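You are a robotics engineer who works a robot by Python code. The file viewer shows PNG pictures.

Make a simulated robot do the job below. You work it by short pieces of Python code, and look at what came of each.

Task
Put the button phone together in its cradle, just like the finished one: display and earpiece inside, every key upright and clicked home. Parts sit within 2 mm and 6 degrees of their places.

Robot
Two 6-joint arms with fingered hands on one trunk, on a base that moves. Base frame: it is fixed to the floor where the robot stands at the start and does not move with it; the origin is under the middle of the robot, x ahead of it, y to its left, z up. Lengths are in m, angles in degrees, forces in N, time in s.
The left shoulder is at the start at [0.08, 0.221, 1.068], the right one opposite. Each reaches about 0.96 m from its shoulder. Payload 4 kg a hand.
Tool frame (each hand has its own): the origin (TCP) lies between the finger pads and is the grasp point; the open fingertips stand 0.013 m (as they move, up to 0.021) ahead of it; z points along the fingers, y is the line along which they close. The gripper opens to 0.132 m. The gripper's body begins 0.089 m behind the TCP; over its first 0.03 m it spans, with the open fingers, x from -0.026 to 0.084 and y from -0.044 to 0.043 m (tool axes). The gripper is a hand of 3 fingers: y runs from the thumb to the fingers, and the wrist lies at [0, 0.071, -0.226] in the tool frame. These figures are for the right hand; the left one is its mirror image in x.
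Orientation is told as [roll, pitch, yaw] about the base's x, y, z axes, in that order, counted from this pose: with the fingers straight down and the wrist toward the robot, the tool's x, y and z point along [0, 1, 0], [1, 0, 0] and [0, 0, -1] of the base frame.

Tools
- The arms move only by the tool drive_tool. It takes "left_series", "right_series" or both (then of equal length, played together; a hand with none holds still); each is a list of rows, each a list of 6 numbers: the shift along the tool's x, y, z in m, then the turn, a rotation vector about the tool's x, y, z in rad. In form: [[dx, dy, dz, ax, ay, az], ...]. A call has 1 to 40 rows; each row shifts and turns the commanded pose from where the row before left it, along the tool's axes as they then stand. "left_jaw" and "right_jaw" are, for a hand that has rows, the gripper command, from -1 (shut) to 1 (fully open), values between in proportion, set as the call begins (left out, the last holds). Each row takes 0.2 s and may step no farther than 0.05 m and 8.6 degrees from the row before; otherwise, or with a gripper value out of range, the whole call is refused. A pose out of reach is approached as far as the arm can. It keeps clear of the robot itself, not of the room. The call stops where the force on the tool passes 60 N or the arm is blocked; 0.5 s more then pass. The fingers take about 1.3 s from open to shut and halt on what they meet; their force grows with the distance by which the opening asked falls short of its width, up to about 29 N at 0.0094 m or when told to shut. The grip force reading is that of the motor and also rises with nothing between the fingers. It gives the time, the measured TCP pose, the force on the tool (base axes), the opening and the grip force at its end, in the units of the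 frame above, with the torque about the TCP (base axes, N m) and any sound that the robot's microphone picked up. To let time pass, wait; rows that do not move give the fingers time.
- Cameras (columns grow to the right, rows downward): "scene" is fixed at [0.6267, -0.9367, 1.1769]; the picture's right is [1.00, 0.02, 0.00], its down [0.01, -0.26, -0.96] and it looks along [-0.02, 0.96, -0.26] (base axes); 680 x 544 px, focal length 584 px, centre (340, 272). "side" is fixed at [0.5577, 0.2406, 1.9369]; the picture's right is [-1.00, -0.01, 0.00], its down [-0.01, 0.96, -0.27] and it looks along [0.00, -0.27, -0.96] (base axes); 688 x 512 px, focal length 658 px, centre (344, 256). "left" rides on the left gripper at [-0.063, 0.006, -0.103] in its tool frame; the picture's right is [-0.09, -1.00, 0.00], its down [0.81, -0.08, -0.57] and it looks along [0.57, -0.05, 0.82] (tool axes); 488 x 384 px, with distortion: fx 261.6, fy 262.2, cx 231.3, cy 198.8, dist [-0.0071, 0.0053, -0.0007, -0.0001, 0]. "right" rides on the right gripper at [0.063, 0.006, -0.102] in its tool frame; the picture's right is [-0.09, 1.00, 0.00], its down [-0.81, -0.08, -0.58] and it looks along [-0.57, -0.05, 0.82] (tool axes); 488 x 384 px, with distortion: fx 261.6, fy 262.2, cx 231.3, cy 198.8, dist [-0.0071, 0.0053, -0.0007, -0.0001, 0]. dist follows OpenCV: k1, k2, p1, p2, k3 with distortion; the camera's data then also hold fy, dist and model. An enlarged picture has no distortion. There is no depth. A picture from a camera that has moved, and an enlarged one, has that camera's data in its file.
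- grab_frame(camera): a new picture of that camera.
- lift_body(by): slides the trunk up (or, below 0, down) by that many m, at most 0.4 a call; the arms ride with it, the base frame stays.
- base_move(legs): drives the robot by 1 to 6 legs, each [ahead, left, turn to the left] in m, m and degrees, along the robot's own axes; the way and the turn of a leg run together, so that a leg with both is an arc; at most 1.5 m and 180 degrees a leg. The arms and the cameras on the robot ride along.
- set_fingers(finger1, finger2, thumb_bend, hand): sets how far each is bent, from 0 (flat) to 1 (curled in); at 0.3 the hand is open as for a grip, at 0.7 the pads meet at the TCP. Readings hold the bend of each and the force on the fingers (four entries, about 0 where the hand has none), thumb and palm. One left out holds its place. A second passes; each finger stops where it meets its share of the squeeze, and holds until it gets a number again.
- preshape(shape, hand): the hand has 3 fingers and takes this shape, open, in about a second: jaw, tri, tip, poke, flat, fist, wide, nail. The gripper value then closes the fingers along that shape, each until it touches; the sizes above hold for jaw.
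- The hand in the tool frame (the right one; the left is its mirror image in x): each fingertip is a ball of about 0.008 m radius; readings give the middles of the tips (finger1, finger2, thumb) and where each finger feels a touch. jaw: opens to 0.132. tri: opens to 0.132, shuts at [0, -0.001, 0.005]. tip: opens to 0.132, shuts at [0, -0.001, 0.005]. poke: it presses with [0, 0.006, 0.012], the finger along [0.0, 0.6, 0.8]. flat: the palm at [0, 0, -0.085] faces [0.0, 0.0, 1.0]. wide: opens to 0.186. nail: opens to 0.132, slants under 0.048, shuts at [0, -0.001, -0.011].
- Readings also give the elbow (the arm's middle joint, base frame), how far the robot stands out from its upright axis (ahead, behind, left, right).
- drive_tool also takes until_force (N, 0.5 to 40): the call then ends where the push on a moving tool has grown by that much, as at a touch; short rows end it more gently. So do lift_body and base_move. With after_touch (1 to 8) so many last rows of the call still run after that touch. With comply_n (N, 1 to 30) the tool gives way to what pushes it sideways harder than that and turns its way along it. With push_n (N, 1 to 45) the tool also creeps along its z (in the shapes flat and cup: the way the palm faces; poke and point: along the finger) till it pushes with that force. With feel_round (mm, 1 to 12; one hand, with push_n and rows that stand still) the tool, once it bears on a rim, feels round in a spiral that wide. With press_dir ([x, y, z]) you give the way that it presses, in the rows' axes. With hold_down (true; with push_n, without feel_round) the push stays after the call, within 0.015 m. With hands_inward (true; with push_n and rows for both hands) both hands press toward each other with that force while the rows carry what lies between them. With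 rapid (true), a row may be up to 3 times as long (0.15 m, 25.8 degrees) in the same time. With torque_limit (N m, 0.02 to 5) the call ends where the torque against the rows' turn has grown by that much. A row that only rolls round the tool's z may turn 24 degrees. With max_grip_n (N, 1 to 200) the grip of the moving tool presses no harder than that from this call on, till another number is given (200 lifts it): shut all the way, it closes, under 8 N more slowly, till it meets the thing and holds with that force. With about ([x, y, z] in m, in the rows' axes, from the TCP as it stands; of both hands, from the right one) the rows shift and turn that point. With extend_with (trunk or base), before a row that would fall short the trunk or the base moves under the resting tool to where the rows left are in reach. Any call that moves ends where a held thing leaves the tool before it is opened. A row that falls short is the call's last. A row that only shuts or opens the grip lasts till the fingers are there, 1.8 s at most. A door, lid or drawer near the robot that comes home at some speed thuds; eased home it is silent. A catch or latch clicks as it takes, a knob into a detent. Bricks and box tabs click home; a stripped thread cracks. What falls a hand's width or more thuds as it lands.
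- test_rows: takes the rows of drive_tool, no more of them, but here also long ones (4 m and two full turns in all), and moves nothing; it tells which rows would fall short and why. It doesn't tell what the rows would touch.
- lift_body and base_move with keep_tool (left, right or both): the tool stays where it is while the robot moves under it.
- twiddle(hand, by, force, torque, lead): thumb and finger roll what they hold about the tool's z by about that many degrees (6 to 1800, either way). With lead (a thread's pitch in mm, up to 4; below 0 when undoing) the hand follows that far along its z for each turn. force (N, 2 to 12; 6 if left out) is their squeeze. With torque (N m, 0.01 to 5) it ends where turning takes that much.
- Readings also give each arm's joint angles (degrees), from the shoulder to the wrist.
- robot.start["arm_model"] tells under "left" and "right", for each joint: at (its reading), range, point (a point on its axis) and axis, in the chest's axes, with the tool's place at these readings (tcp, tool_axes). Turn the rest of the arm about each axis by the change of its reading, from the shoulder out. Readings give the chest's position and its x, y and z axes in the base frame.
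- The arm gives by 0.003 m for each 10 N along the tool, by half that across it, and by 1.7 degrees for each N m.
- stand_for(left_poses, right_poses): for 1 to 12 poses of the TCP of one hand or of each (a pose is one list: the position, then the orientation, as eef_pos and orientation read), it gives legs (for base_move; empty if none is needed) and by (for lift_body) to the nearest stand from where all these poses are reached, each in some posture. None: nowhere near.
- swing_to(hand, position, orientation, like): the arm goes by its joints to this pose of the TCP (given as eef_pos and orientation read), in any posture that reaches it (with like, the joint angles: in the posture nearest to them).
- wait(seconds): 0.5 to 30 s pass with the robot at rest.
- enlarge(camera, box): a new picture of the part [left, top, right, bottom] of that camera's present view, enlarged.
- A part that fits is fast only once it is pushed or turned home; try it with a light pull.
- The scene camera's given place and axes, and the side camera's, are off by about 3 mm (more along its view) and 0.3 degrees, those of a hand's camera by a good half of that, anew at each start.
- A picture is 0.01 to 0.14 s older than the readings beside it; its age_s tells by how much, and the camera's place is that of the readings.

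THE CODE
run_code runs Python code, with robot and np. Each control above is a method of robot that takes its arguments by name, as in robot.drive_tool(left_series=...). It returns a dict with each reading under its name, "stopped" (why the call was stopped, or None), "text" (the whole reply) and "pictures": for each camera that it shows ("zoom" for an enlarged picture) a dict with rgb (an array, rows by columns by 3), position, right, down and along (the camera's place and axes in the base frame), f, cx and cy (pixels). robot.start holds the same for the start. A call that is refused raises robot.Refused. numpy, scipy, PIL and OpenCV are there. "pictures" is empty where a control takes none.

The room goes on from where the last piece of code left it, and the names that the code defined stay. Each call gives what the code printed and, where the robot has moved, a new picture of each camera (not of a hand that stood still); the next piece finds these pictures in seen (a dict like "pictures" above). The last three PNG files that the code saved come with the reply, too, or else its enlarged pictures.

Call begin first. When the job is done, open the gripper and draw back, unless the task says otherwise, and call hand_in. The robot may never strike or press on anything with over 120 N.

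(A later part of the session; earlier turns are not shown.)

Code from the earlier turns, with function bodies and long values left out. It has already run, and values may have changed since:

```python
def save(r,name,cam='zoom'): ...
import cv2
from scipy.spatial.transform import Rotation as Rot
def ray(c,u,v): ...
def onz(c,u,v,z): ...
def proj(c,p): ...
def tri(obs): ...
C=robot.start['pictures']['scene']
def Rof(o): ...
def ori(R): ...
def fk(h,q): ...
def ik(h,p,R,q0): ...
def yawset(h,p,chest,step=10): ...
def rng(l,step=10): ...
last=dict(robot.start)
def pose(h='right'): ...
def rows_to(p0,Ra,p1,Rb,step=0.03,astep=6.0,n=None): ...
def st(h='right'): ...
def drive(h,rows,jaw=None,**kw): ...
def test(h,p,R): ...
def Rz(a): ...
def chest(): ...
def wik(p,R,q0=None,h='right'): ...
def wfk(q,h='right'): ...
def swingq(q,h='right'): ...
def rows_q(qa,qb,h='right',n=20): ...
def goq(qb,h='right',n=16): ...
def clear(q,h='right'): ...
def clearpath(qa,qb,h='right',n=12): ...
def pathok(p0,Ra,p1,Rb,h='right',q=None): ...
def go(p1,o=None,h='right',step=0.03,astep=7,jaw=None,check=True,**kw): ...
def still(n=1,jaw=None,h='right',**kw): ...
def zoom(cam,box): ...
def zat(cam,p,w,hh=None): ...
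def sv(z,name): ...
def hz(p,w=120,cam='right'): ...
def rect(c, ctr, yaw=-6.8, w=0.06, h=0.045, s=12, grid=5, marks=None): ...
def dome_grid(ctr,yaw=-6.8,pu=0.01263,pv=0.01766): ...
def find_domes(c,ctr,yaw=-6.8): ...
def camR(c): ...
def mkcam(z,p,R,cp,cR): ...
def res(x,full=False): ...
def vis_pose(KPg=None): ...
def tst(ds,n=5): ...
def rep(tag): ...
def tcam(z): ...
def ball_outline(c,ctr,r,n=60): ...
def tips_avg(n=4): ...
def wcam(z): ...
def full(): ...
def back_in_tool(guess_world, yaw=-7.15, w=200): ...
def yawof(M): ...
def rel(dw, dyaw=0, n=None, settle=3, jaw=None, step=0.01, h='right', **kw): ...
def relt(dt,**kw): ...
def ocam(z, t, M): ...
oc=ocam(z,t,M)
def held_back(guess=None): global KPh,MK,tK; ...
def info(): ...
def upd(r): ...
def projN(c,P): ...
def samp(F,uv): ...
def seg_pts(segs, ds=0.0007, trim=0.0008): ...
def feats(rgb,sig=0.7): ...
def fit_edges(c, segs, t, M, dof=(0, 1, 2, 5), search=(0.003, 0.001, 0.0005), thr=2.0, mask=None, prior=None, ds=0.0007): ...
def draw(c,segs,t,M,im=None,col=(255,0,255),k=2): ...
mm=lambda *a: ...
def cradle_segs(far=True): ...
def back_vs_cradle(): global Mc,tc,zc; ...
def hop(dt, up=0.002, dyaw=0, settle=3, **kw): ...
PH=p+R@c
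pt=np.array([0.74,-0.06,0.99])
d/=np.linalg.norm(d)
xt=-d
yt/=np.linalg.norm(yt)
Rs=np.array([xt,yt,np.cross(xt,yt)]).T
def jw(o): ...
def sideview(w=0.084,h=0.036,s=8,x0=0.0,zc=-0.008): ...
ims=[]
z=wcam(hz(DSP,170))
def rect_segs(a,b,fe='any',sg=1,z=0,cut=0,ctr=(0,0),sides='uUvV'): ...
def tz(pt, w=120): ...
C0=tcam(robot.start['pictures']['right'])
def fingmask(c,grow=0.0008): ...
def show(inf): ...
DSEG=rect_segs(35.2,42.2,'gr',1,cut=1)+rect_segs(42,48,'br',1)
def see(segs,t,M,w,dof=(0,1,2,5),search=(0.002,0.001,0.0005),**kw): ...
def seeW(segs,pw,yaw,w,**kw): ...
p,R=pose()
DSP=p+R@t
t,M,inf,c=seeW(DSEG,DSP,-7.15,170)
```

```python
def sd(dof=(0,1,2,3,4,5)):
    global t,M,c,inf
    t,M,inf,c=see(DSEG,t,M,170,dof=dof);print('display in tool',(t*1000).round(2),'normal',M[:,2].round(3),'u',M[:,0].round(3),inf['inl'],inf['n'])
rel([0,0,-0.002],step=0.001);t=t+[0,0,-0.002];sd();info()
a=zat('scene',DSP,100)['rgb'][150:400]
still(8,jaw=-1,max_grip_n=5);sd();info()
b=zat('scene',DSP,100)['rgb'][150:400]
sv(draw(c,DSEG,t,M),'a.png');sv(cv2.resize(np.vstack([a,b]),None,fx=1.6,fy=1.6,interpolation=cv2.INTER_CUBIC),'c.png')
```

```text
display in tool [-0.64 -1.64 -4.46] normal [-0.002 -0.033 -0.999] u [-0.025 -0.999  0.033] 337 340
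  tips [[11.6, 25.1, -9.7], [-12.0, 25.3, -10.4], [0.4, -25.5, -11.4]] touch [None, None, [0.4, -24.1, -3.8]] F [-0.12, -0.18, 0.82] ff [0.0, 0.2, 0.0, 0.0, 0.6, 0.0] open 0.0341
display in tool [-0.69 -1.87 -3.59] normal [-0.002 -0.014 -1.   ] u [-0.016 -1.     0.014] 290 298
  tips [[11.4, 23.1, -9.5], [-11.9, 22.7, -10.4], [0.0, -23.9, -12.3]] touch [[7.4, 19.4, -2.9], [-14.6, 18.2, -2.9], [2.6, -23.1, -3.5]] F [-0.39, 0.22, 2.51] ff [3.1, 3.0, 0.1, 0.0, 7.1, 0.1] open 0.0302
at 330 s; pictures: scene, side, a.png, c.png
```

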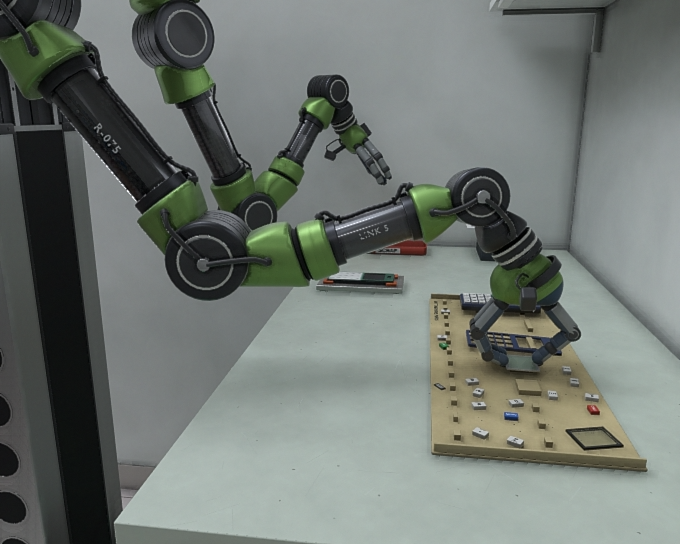

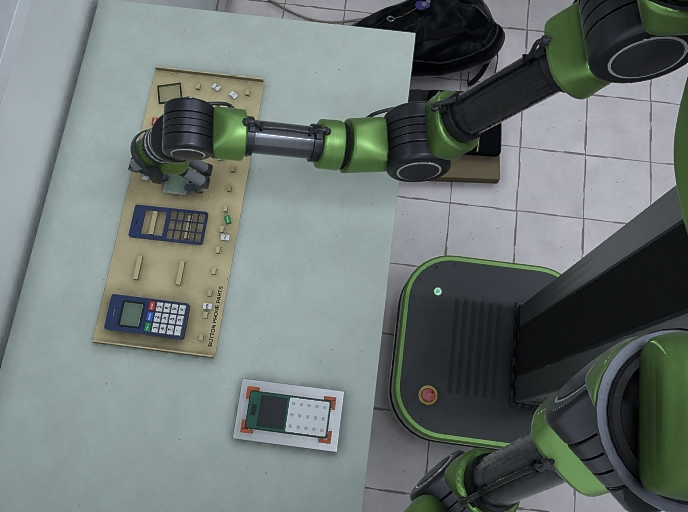

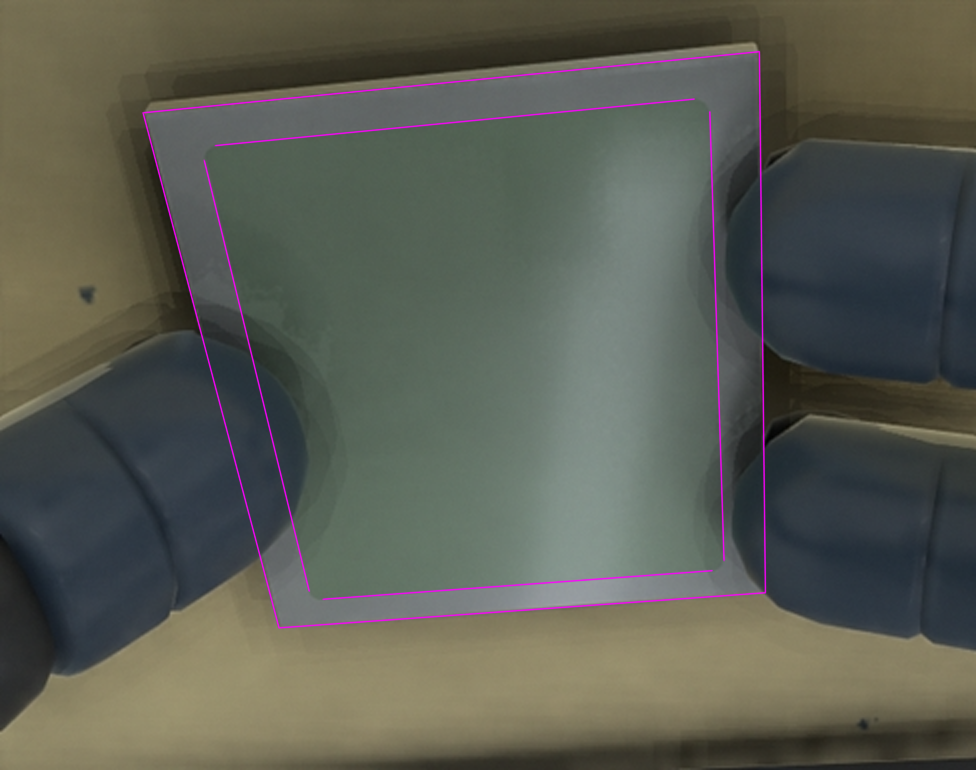

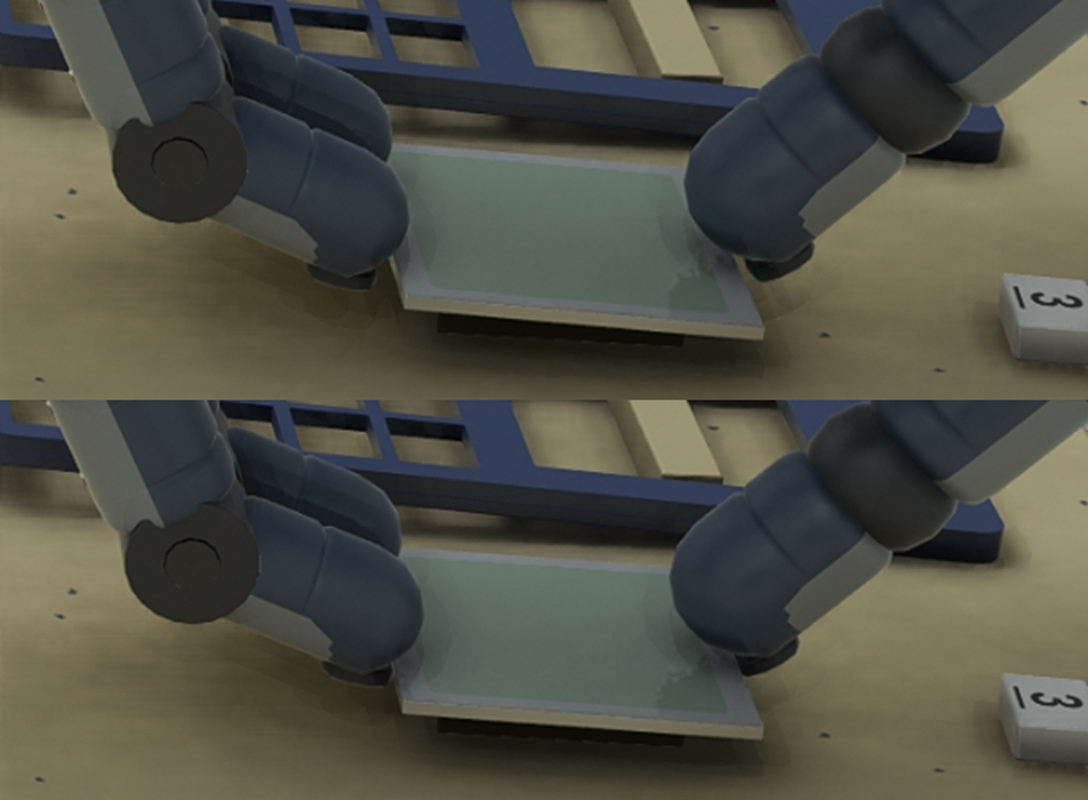

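```python
for d in (0.002,0.002,0.003):
    r=rel([0,0,d],step=0.001);sd();info()
    if r['stopped'] or t[2]>-0.0015:break
b=zat('scene',DSP,100)['rgb'][100:400]
sv(cv2.resize(b,None,fx=1.6,fy=1.6,interpolation=cv2.INTER_CUBIC),'c.png')
```

```text
display in tool [-0.68 -1.93 -3.52] normal [-0.004 -0.017 -1.   ] u [-0.015 -1.     0.017] 294 299
  tips [[11.4, 23.1, -9.5], [-11.9, 22.7, -10.4], [0.0, -23.9, -12.3]] touch [[8.6, 18.3, -2.9], [-15.3, 19.4, -2.6], [3.6, -23.0, -2.6]] F [0.15, 0.11, 0.02] ff [2.9, 2.7, 0.0, 0.0, 6.0, 0.0] open 0.0302
display in tool [-0.68 -1.93 -3.53] normal [-0.004 -0.017 -1.   ] u [-0.015 -1.     0.018] 294 298
  tips [[11.4, 23.1, -9.5], [-11.9, 22.7, -10.4], [0.0, -23.9, -12.3]] touch [[7.5, 18.4, -2.5], [-14.8, 18.5, -3.0], [4.2, -22.7, -2.5]] F [-0.09, 0.33, -0.06] ff [2.8, 2.7, 0.1, 0.0, 5.9, 0.1] open 0.0302
display in tool [-0.73 -1.93 -3.44] normal [-0.002 -0.017 -1.   ] u [-0.015 -1.     0.017] 294 297
  tips [[11.4, 23.1, -9.5], [-11.9, 22.7, -10.4], [0.0, -23.9, -12.3]] touch [[7.8, 17.6, -2.8], [-15.1, 19.2, -2.9], [3.9, -22.6, -1.6]] F [-0.32, -0.32, 0.11] ff [2.8, 2.7, 0.0, 0.1, 5.9, 0.1] open 0.0302
at 333 s; pictures: scene, right, side, c.png
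```

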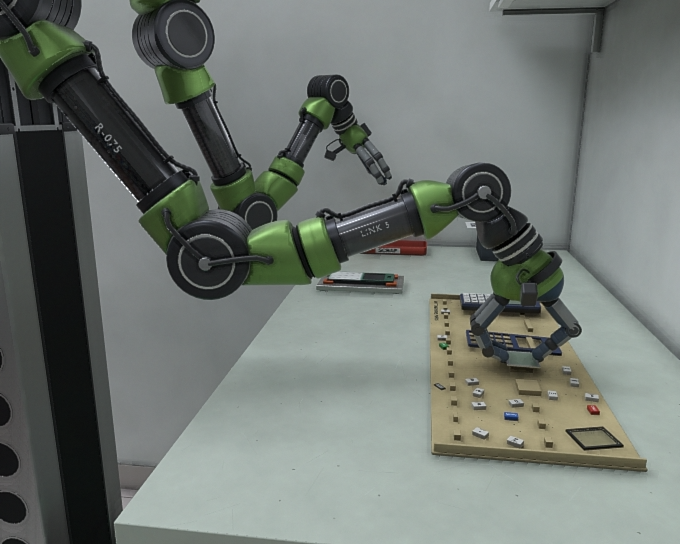

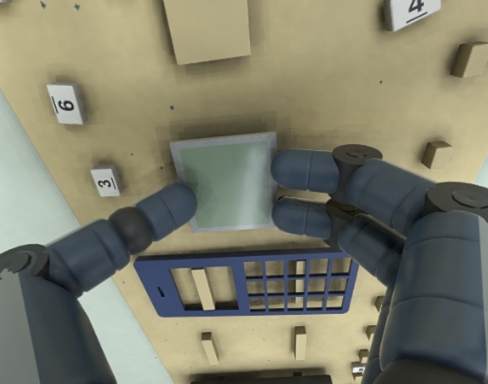

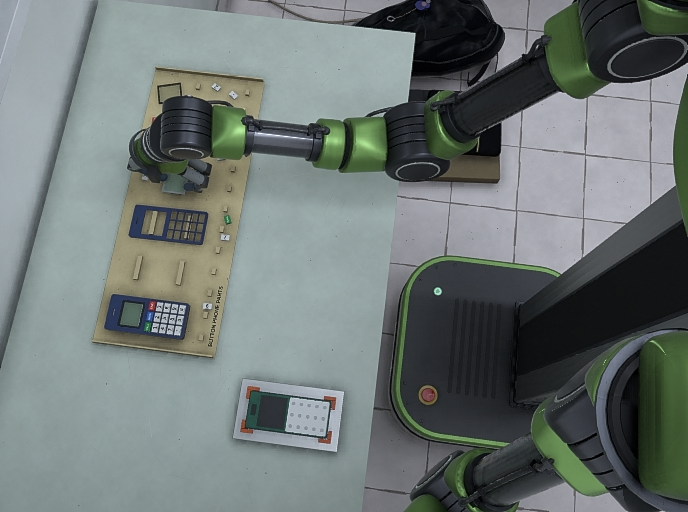

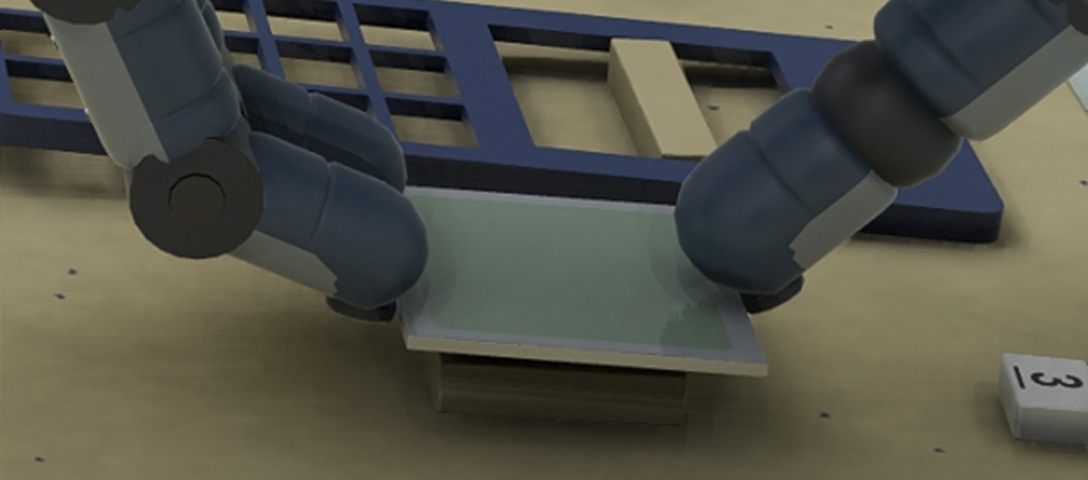

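```python
I3=np.eye(3);O=np.array([0.03125,0,0])
for nm,segs in {'disp':rect_segs(42.6,48.6,'gr',-1,ctr=(26.1,0)),'ear':rect_segs(7.6,16.6,'gr',-1,ctr=(56.2,0)),'memb':rect_segs(64.2,53.4,'L',1,ctr=(-31.25,0),cut=3),'pcb':rect_segs(129,57.4,'gr',1,cut=5)}.items():
    a,b,i_=fit_edges(oc,segs,O+[0,0,-0.0001],I3,dof=(0,1),search=(0.001,0.0005));print(nm,(a-O)*1000,show(i_))
tD,MD=t.copy(),M.copy()
rel([0,0,0.025],step=0.005)
PM=Rz(-7.17)
def place_pose(tobj,Mobj,pw,Mw):
    R=Mw@Mobj.T;return pw-R@tobj,R
pt,Rt=place_pose(tD,MD,PH+PM@[0.0261,0,0.025],PM)
go([0.78,0.0,0.89],172,step=0.02);go(pt,Rt,step=0.02);still(3);sd();info()
```

```text
disp [ 0.1586  0.3356 -0.1   ] {'n': 250, 'N': 250, 'med': 1.57, 'inl': 122, 'per': {0: (-0.04, 67), 1: (-0.94, 67), 2: (-0.03, 58), 3: (-0.9, 58)}}
ear [-0.9624  0.5636 -0.1   ] {'n': 58, 'N': 58, 'med': 0.57, 'inl': 30, 'per': {0: (-0.97, 21), 1: (-0.05, 21), 2: (-0.09, 8), 3: (-1.12, 8)}}
memb [ 0.1363  0.0511 -0.1   ] {'n': 290, 'N': 290, 'med': 0.26, 'inl': 290, 'per': {0: (0.12, 65), 1: (0.13, 65), 2: (0.05, 80), 3: (0.09, 80)}}
pcb [-0.2759 -0.0534 -0.1   ] {'n': 464, 'N': 464, 'med': 0.23, 'inl': 439, 'per': {0: (0.02, 65), 1: (0.02, 65), 2: (-0.08, 167), 3: (-0.18, 167)}}
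display in tool [-0.85 -1.99 -3.21] normal [ 0.    -0.017 -1.   ] u [-0.008 -1.     0.017] 171 175
  tips [[11.4, 23.1, -9.5], [-11.9, 22.7, -10.4], [0.0, -23.9, -12.3]] touch [[7.5, 18.5, -3.3], [-15.5, 18.6, -2.9], [3.0, -22.8, -1.5]] F [0.04, 0.28, -0.18] ff [2.6, 2.6, 0.1, 0.1, 5.5, 0.0] open 0.0301
at 342 s; pictures: scene, right, side, 685_zoom.png
```

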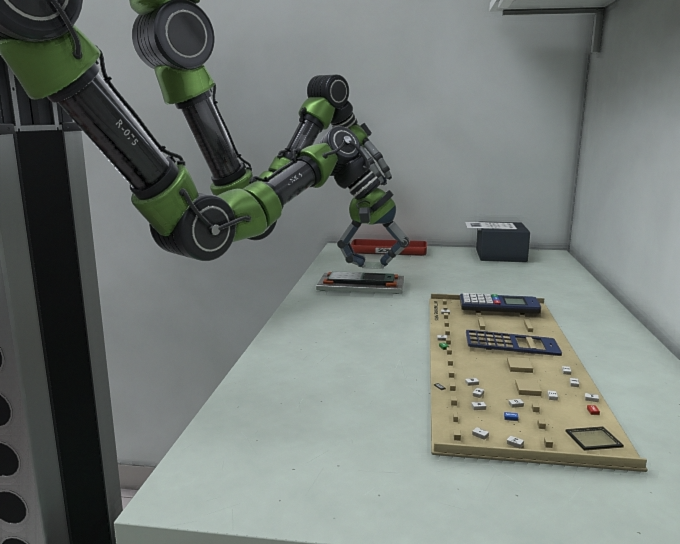

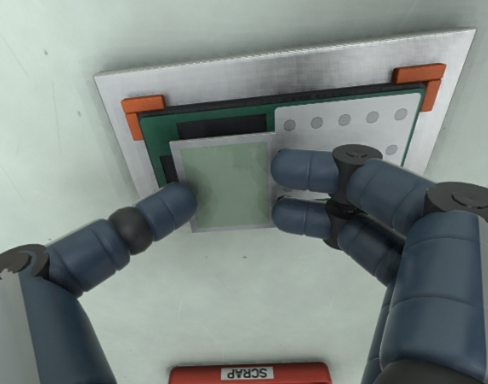

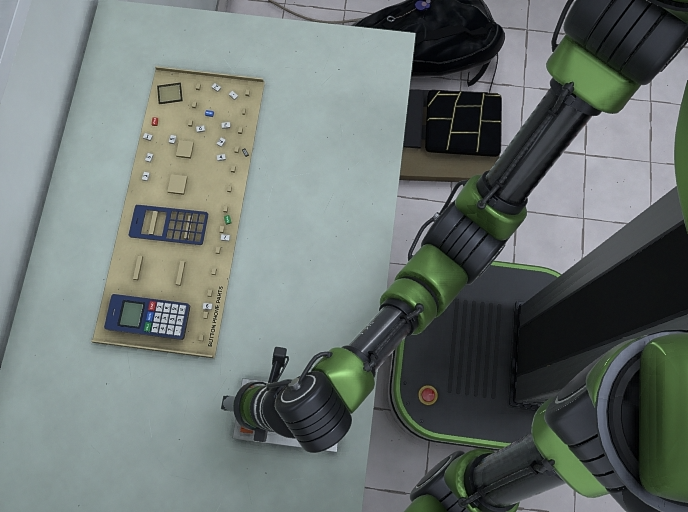

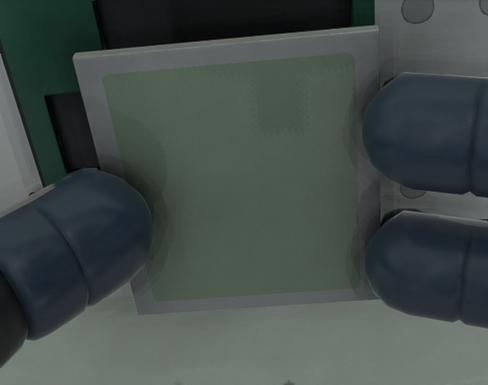

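```python
def circ_segs(x,y,r,fe,sg,z=0,n=8):
    S_=[]
    for k in range(n):
        a=2*np.pi*k/n;nv=np.array([np.cos(a),np.sin(a),0]);tg=np.array([-nv[1],nv[0],0]);c_=mm(x,y,z)+nv*r/1000
        S_.append((c_-tg*0.00085,c_+tg*0.00085,nv,fe,sg))
    return S_
BSEG=sum([circ_segs(-31.25+12.6*i,17.6*j,2.75,'L',-1) for i in range(-2,3) for j in (-1,0,1)],[])
BSEG+=rect_segs(64.45,53.55,'L',1,ctr=(-31.2,0),cut=3,z=-0.15)
BSEG+=[(mm(5.5,-24.2,-0.4),mm(46.5,-24.2,-0.4),[0,-1,0],'gr',-1),(mm(64.5,-24,-0.4),mm(64.5,-8,-0.4),[1,0,0],'gr',1)]
DSEG=rect_segs(35.2,42.2,'gr',1,cut=1)+rect_segs(42,48,'any',1,sides='uUV')
def boxmask(c,t,M,a,b,h,grow=0.0008):
    # hides points behind a held box (top at t)
    P=np.array([[sx*(a/2000+grow),sy*(b/2000+grow),z] for sx in(-1,1) for sy in (-1,1) for z in (0,-h/1000)])
    hull=cv2.convexHull(projN(c,t+P@M.T).astype('f4'))
    return lambda Pw,uv:np.array([cv2.pointPolygonTest(hull,(float(u),float(v)),False)<0 for u,v in uv])
def both(*ms): return lambda Pw,uv:np.all([m(Pw,uv) for m in ms],0)
def see_back(held=None,search=(0.0025,0.001,0.0005),box=[120,70,430,314]):
    global tB,MB,cB,iB
    cB=tcam(zoom('right',box));p,R=pose();m=fingmask(cB,0.002)
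    if held is not None: m=both(m,boxmask(cB,*held))
    tB,MB,iB=fit_edges(cB,BSEG,R.T@(PH-p),R.T@PM,search=search,mask=m)
    return tB,MB
def err_disp(verbose=True):
    global t,M,c,inf
    t,M,inf,c=see(DSEG,t,M,170,dof=(0,1,2,3,4,5),search=(0.001,0.0005))
    see_back((t,M,42,48,2))
    e=MB.T@(t-tB)-[0.0261,0,0.0016];ang=np.degrees(Rot.from_matrix(MB.T@M).as_rotvec())
    if verbose:print('err',(e*1000).round(2),ang.round(2),'fit',inf['inl'],iB['inl'],iB['n'],'held',(t*1000).round(2),last.get('right_mean force'))
    return e,ang
e,ang=err_disp()
relt(-MB@(e-[0,0,0.004]),dyaw=-ang[2],step=0.005);e,ang=err_disp();print({k:v for k,v in show(iB)['per'].items() if k>=120})
im=draw(cB,BSEG,tB,MB,k=3);sv(draw(cB,DSEG,t,M,im,(255,255,0),k=3)[:800],'a.png')
```

```text
err [-1.9  -0.73 22.87] [-0.08  0.13 -0.33] fit 231 274 282 held [-0.78 -2.   -3.31] [0.04, 0.28, -0.18]
err [1.05 0.32 4.07] [-0.15  0.08 -0.54] fit 233 211 226 held [-0.69 -1.99 -3.49] [-0.01, 0.08, -0.43]
{120: (0.37, 5), 121: (-0.07, 8), 122: (-0.02, 70), 123: (0.27, 5), 124: (-0.02, 56), 125: (0.02, 20)}
at 343 s; pictures: scene, right, side, a.png
```

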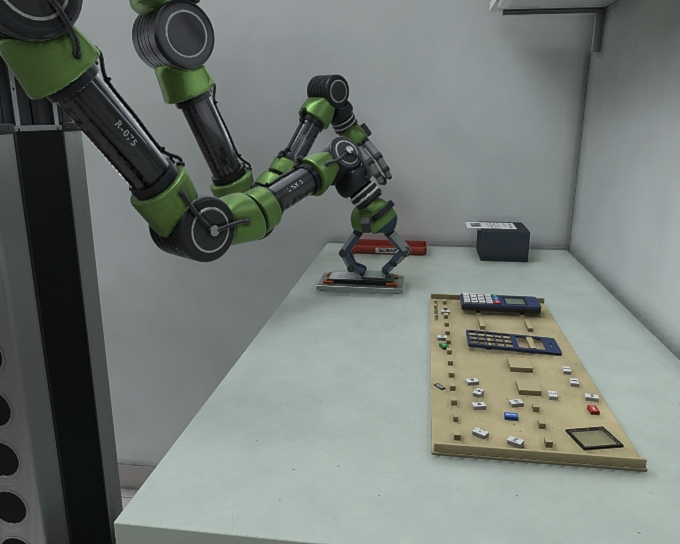

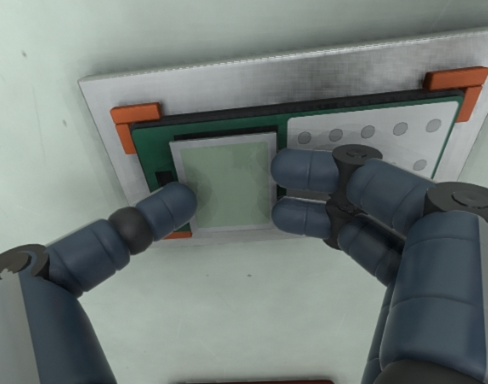

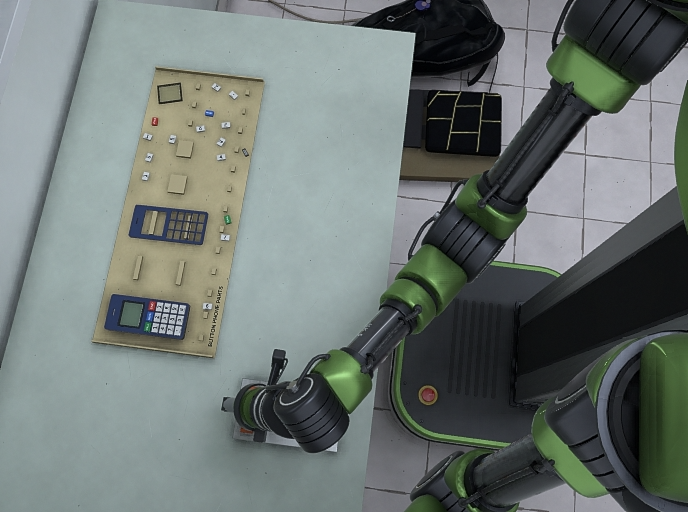

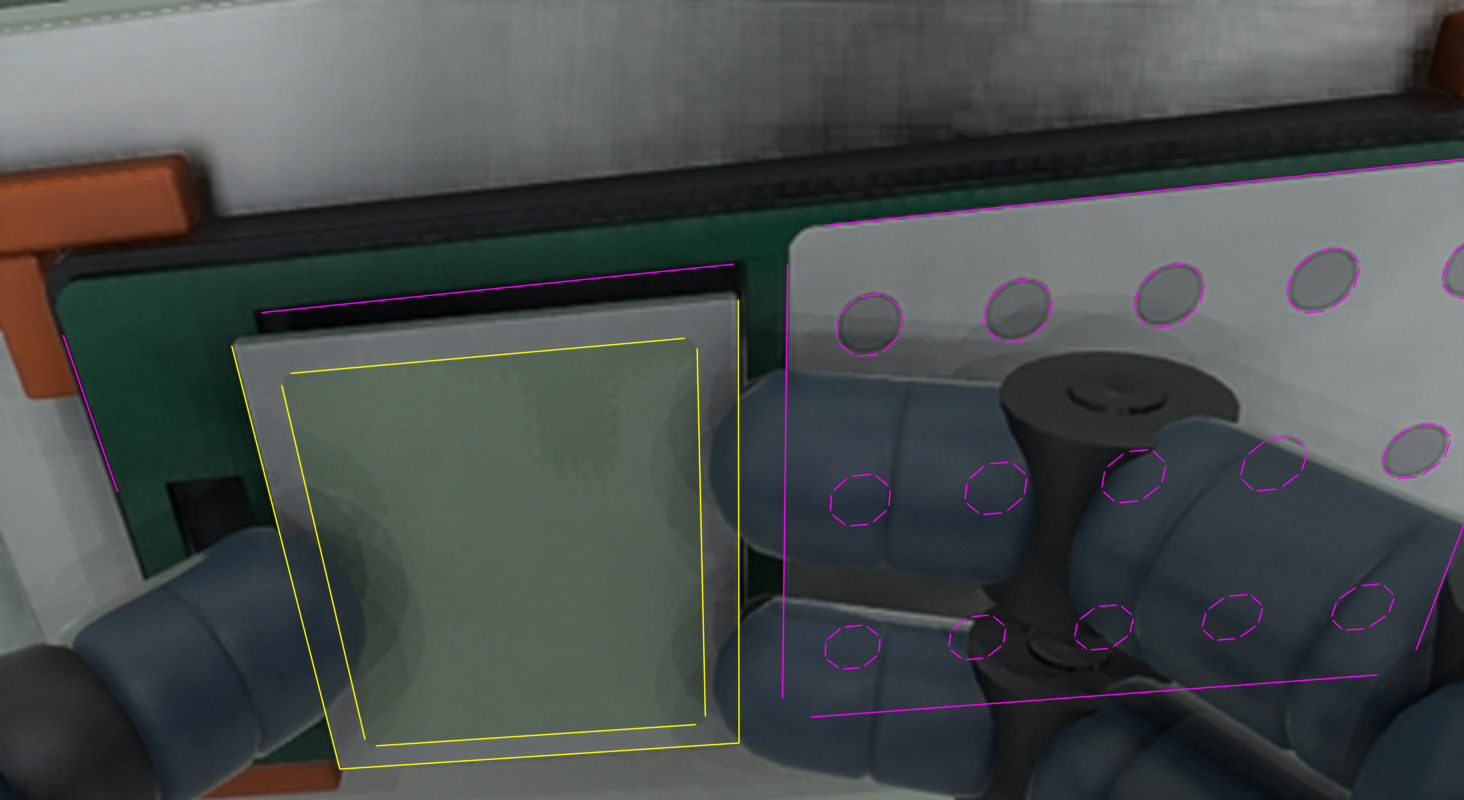

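```python
def servo(errf,ztgt,tol=(0.0002,0.0002),ztol=(-0.0005,0.0005),atol=0.3,nmax=40,up=0.0015,quiet=False):
    # errf -> (error in target axes, angles); MB = target axes in the tool frame
    e,ang=errf(False);k=0;log=[]
    for i in range(nmax):
        d=e-[0,0,ztgt];log.append((e*1000).round(2).tolist()+[round(float(ang[2]),2)])
        if abs(d[0])<tol[0] and abs(d[1])<tol[1] and ztol[0]<d[2]<ztol[1] and abs(ang[2])<atol:
            print('aligned after',i,log[-1] if quiet else log[-3:]);return True
        k+=1;g=max(1/k,0.15)
        if np.abs(d).max()>0.002:g=1;k=1
        r=hop(-MB@d*g,up=up,dyaw=-ang[2]*max(g,0.4),settle=3)
        if r['stopped']: print('STOPPED',r['stopped']);return False
        e,ang=errf(False)
    print('not aligned',log[-6:]);return False
DSEG=rect_segs(35.2,42.2,'gr',1,cut=1)+rect_segs(42,48,'L',1,sides='U')+rect_segs(42,48,'L',1,sides='v',z=-2)
def err_disp(verbose=True):
    global t,M,c,inf
    t,M,inf,c=see(DSEG,tD,MD,170,dof=(0,1,5),search=(0.001,0.0005))
    see_back((t,M,42,48,2))
    e=MB.T@(t-tB)-[0.0261,0,0.0016];ang=np.degrees(Rot.from_matrix(MB.T@M).as_rotvec())
    if verbose:print('err',(e*1000).round(2),ang.round(2),'fit',inf['inl'],iB['inl'],iB['n'],'held',(t*1000).round(2),M[:,0],show(inf)['per'],last.get('right_mean force'))
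    return e,ang
e,ang=err_disp()
ok=servo(err_disp,0.0008)
e,ang=err_disp();info()
sv(cv2.resize(c['rgb'],None,fx=2,fy=2,interpolation=cv2.INTER_CUBIC),'a.png')
```

```text
err [1.07 0.36 4.04] [-0.04  0.15 -0.49] fit 226 209 225 held [-0.74 -2.01 -3.44] [-0.0087 -0.9998  0.0166] {0: (-0.01, 27), 1: (-0.09, 25), 2: (0.01, 45), 3: (-0.02, 45), 4: (0.02, 30), 5: (-0.01, 57)} [-0.01, 0.08, -0.43]
aligned after 11 [[1.16, 0.87, 1.36, -0.05], [0.59, 0.45, 0.45, 0.18], [-0.16, 0.06, 0.9, -0.11]]
err [-0.15  0.05  0.9 ] [ 0.06  0.15 -0.11] fit 228 198 215 held [-0.75 -1.99 -3.44] [-0.008  -0.9998  0.0166] {0: (-0.02, 27), 1: (-0.07, 25), 2: (0.02, 45), 3: (-0.04, 45), 4: (0.02, 30), 5: (-0.03, 57)} [-0.13, -0.33, 0.17]
  tips [[11.4, 23.1, -9.5], [-11.9, 22.7, -10.4], [0.0, -23.9, -12.3]] touch [[8.2, 17.8, -3.2], [-15.1, 19.1, -3.9], [2.9, -23.0, -1.6]] F [-0.13, -0.33, 0.17] ff [2.8, 2.1, 0.1, 0.1, 5.3, 0.1] open 0.0301
at 360 s; pictures: scene, right, side, a.png
```

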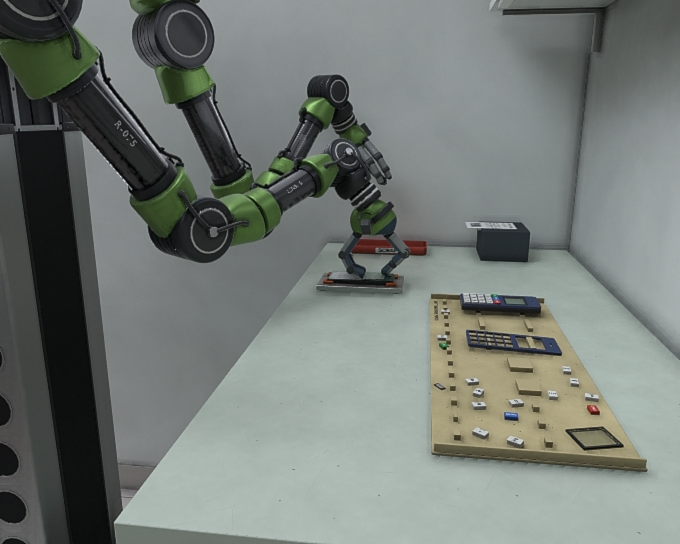

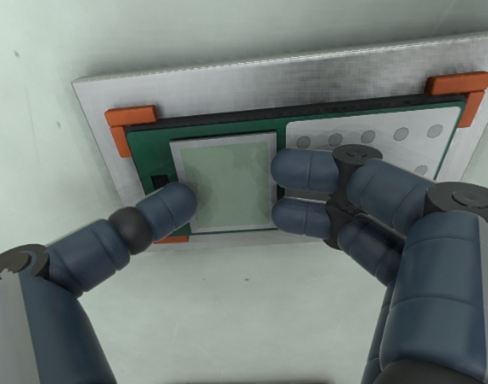

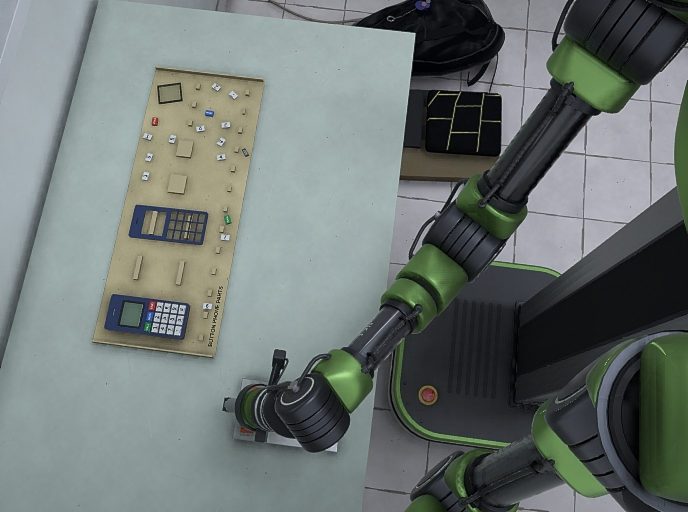

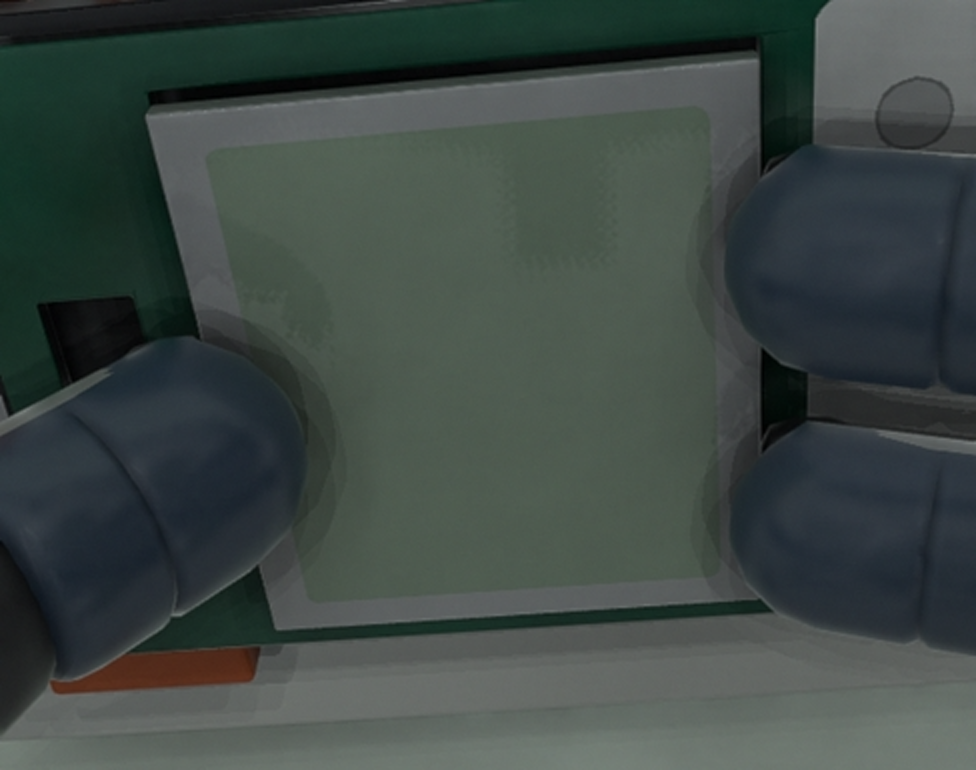

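```python
def sounds(r): return [l for l in r['text'].split('\n') if not any(l.startswith(k) for k in ('time','left','right_','right joints','trunk travel','robot x','stands out','chest'))]
r=still(4,jaw=jw(0.036));print(sounds(r));info()
rel([0,0,0.012],step=0.004);still(4,jaw=0.2)
see_back(box=[90,70,400,314])
DS2=rect_segs(35.2,42.2,'gr',1,cut=1)
t,M,inf,c=see(DS2,tB+MB@[0.0261,0,-0.0005],MB,170,dof=(0,1,2,3,4,5));print((MB.T@(t-tB)*1000).round(2),np.degrees(Rot.from_matrix(MB.T@M).as_rotvec()),show(inf))
oc=ocam(tz(tB+MB@[0.035,0,0],170),tB,MB)
sv(rect(oc,[0.034,0,-0.0004],yaw=0,w=0.07,h=0.062,s=13),'a.png');sv(cv2.resize(zat('scene',PH,100)['rgb'][150:400],None,fx=2,fy=2,interpolation=cv2.INTER_CUBIC),'c.png')
```

```text
[]
  tips [[11.9, 26.5, -9.9], [-11.4, 25.8, -10.8], [0.6, -26.5, -11.4]] touch [] F [0.06, 0.19, -0.17] ff [0.2, 0.0, 0.0, 0.1, 0.0, 0.0] open 0.0361
[25.85  0.23 -0.83] [-0.0318  0.035   0.0068] {'n': 200, 'N': 200, 'med': 0.11, 'inl': 200, 'per': {0: (-0.0, 55), 1: (0.0, 55), 2: (0.0, 45), 3: (-0.0, 45)}}
at 364 s; pictures: scene, right, side, a.png, c.png
```

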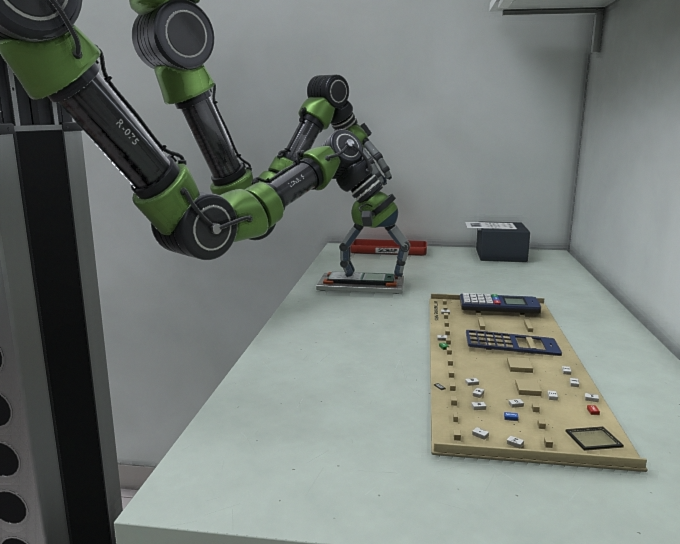

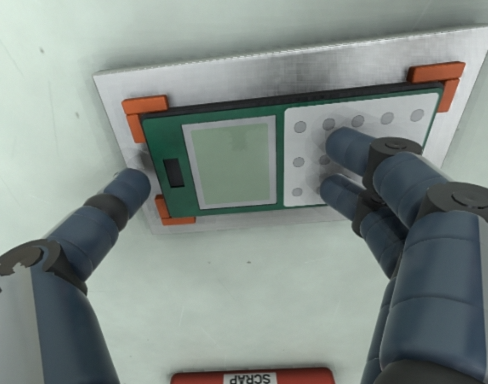

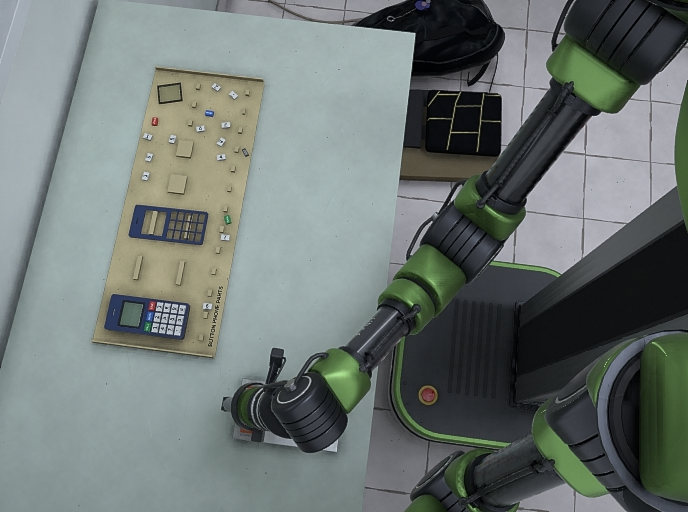

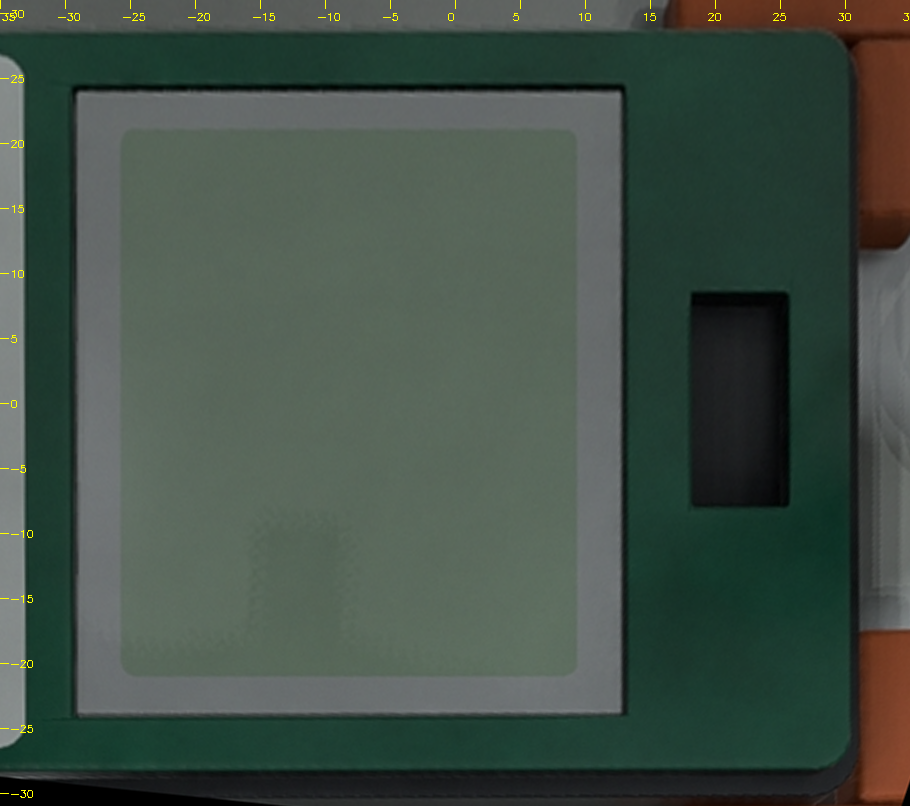

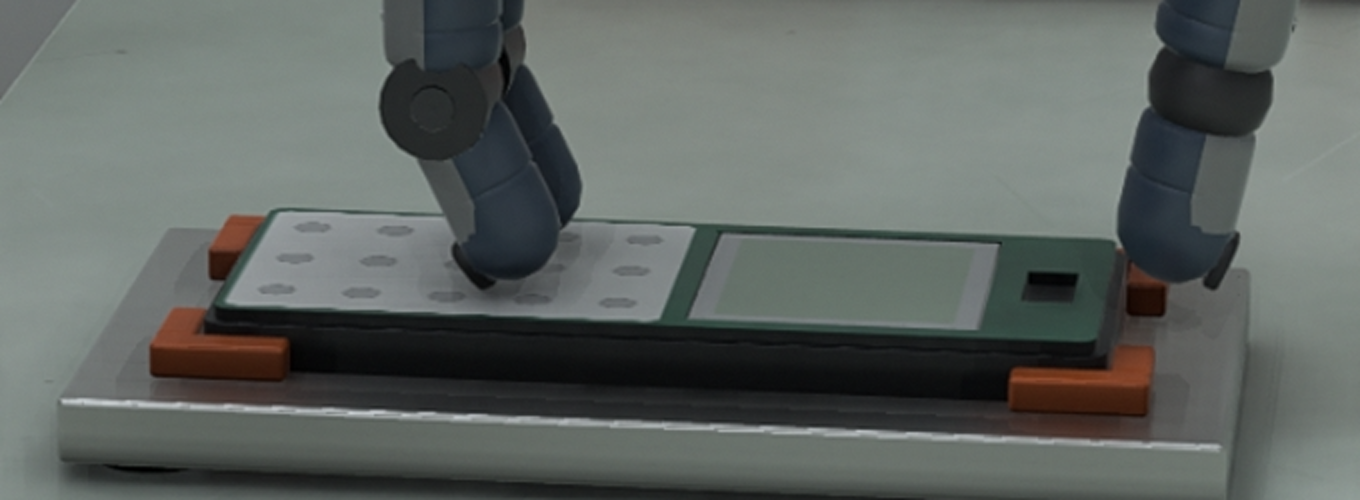

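```python
BSEG=BSEG[:-2]+[(mm(5.5,-24.3,-0.1),mm(46.5,-24.3,-0.1),[0,-1,0],'gr',-1),(mm(64.45,-24,-0.1),mm(64.45,-8,-0.1),[1,0,0],'gr',1)]
rel([0,0,0.035])
r=upd(robot.preshape(shape='poke',hand='right'));info();print(r['text'])
sv(zat('scene',pose()[0],100),'c.png')
```

```text
tips [[11.1, 13.7, -20.3], [-12.8, 12.0, -21.2], [0.1, 25.9, -11.8]] touch [] F None ff [0.0, 0.0, 0.1, 0.0, 0.0, 0.1] open 0.0
time: 366.9
left_eef_pos: [0.7016, 0.4739, 1.0276]
left_orientation: [35.0, -19.8, -88.0]
left_force: [0.4, 0.6, 0.7]
left_torque: [0.0, 0.02, 0.0]
left_opening: 0.0102
left_finger_force: 0.0
left_shape: jaw
left_bend: [0.68, 0.68, 0.67]
left_finger forces: [0.1, 0.1, 0.1, 0.1, 0.0, 0.0]
left_fingertips: [[-0.012, 0.0119, 0.0044], [0.0121, 0.0118, 0.0051], [0.0002, -0.014, 0.0037]]
left_joint angles: [47.7, 16.6, 0.0, 129.1, -2.1, -109.5, -111.6]
left_elbow: [0.3981, 0.3188, 0.9642]
right_eef_pos: [0.6715, 0.2001, 0.9091]
right_orientation: [0.1, 0.8, 172.2]
right_force: [1.0, -0.5, 1.2]
right_torque: [-0.01, 0.0, 0.02]
right_opening: 0.0
right_finger_force: 0.1
right_shape: poke
right_bend: [0.74, 0.75, 0.72]
right_finger forces: [0.0, 0.0, 0.1, 0.0, 0.0, 0.1]
right_fingertips: [[0.0111, 0.0137, -0.0203], [-0.0128, 0.012, -0.0212], [0.0001, 0.0259, -0.0118]]
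right_joint angles: [-56.5, 31.9, 0.0, 84.4, -33.3, -91.0, -130.9]
right_elbow: [0.3865, -0.0392, 1.0186]
trunk travel left (down, up): [-0.567, 0.273]
robot x, y, heading: [0.1847, 0.0157, -6.8]
stands out: [0.507, 0.29, 0.593, 0.318]
chest position: [0.1862, 0.0188, 1.3149]
chest axes: [[0.9922, -0.1245, -0.002], [0.1245, 0.9922, -0.002], [0.0022, 0.0017, 1.0]]
at 367 s; pictures: scene, right, side, c.png
```

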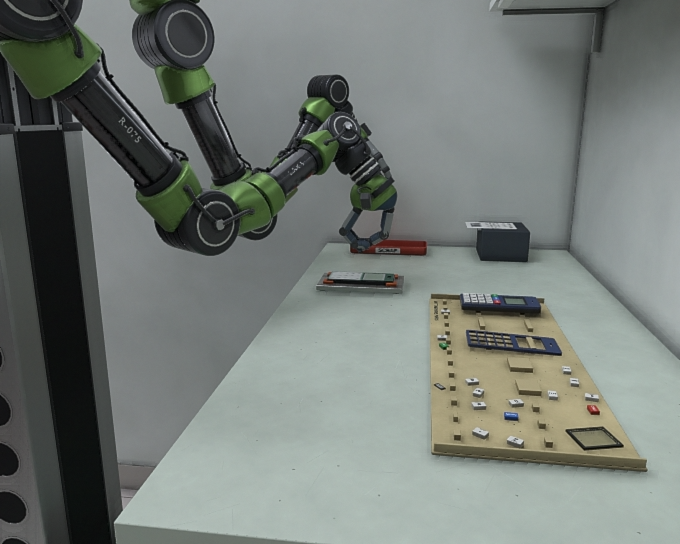

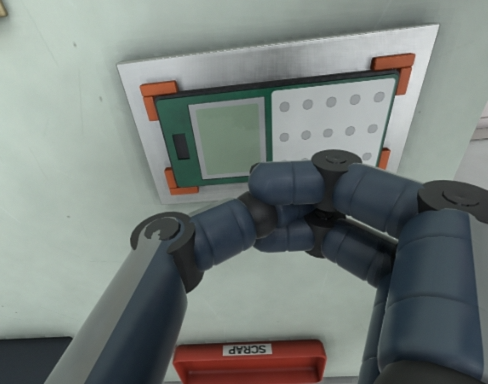

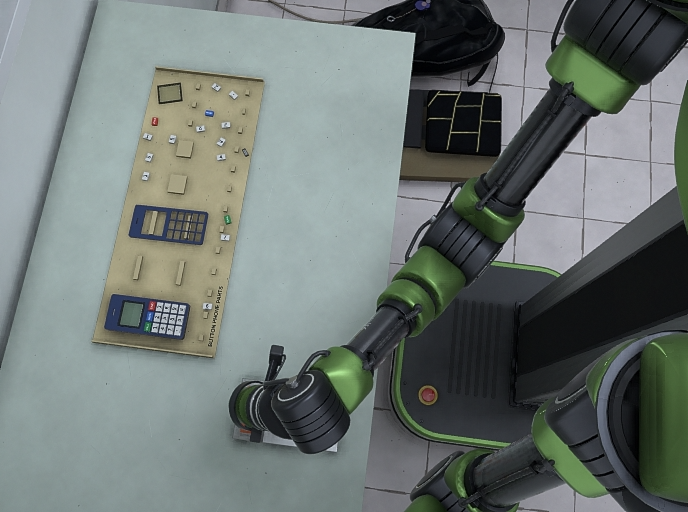

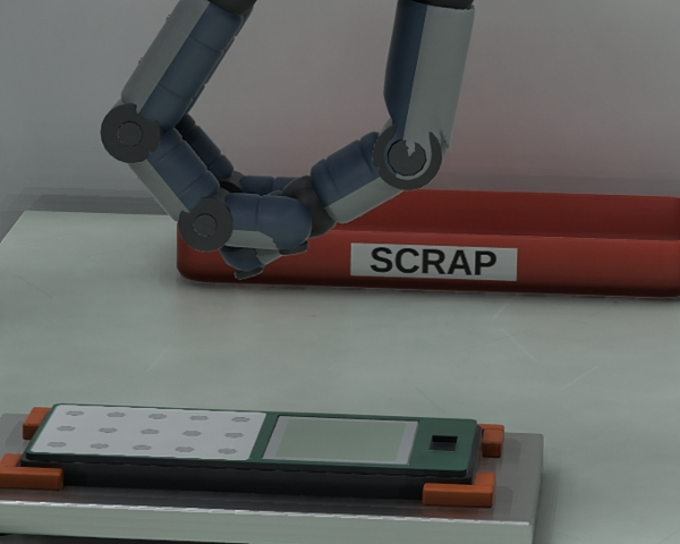

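```python
upd(robot.wait(seconds=1.5));info()
a=zat('scene',pose()[0],100)['rgb'][:400]
upd(robot.preshape(shape='jaw',hand='right'));info()
upd(robot.set_fingers(finger1=0.1,finger2=0.1,thumb_bend=0.55,hand='right'));upd(robot.wait(seconds=0.5));info()
b=zat('scene',pose()[0],100)['rgb'][:400]
sv(np.vstack([a,b]),'c.png')
```

```text
tips [[12.5, 15.5, -21.4], [-11.3, 13.1, -22.5], [-0.2, 25.7, -13.9]] touch [] F [-0.11, -0.04, 0.19] ff [0.0, 0.0, 0.1, 0.0, 0.1, 0.1] open 0.0
  tips [[11.9, 70.8, 6.2], [-12.4, 70.6, 5.9], [-0.1, -68.7, 5.6]] touch [] F None ff [0.0, 0.0, 0.0, 0.0, 0.0, 0.0] open 0.1304
  tips [[11.6, 95.6, -7.2], [-12.0, 95.3, -6.8], [-0.5, -56.1, 8.7]] touch [] F [-0.03, 0.29, 0.23] ff [0.1, 0.1, 0.0, 0.0, 0.1, 0.0] open 0.1373
at 371 s; pictures: scene, right, side, c.png
```

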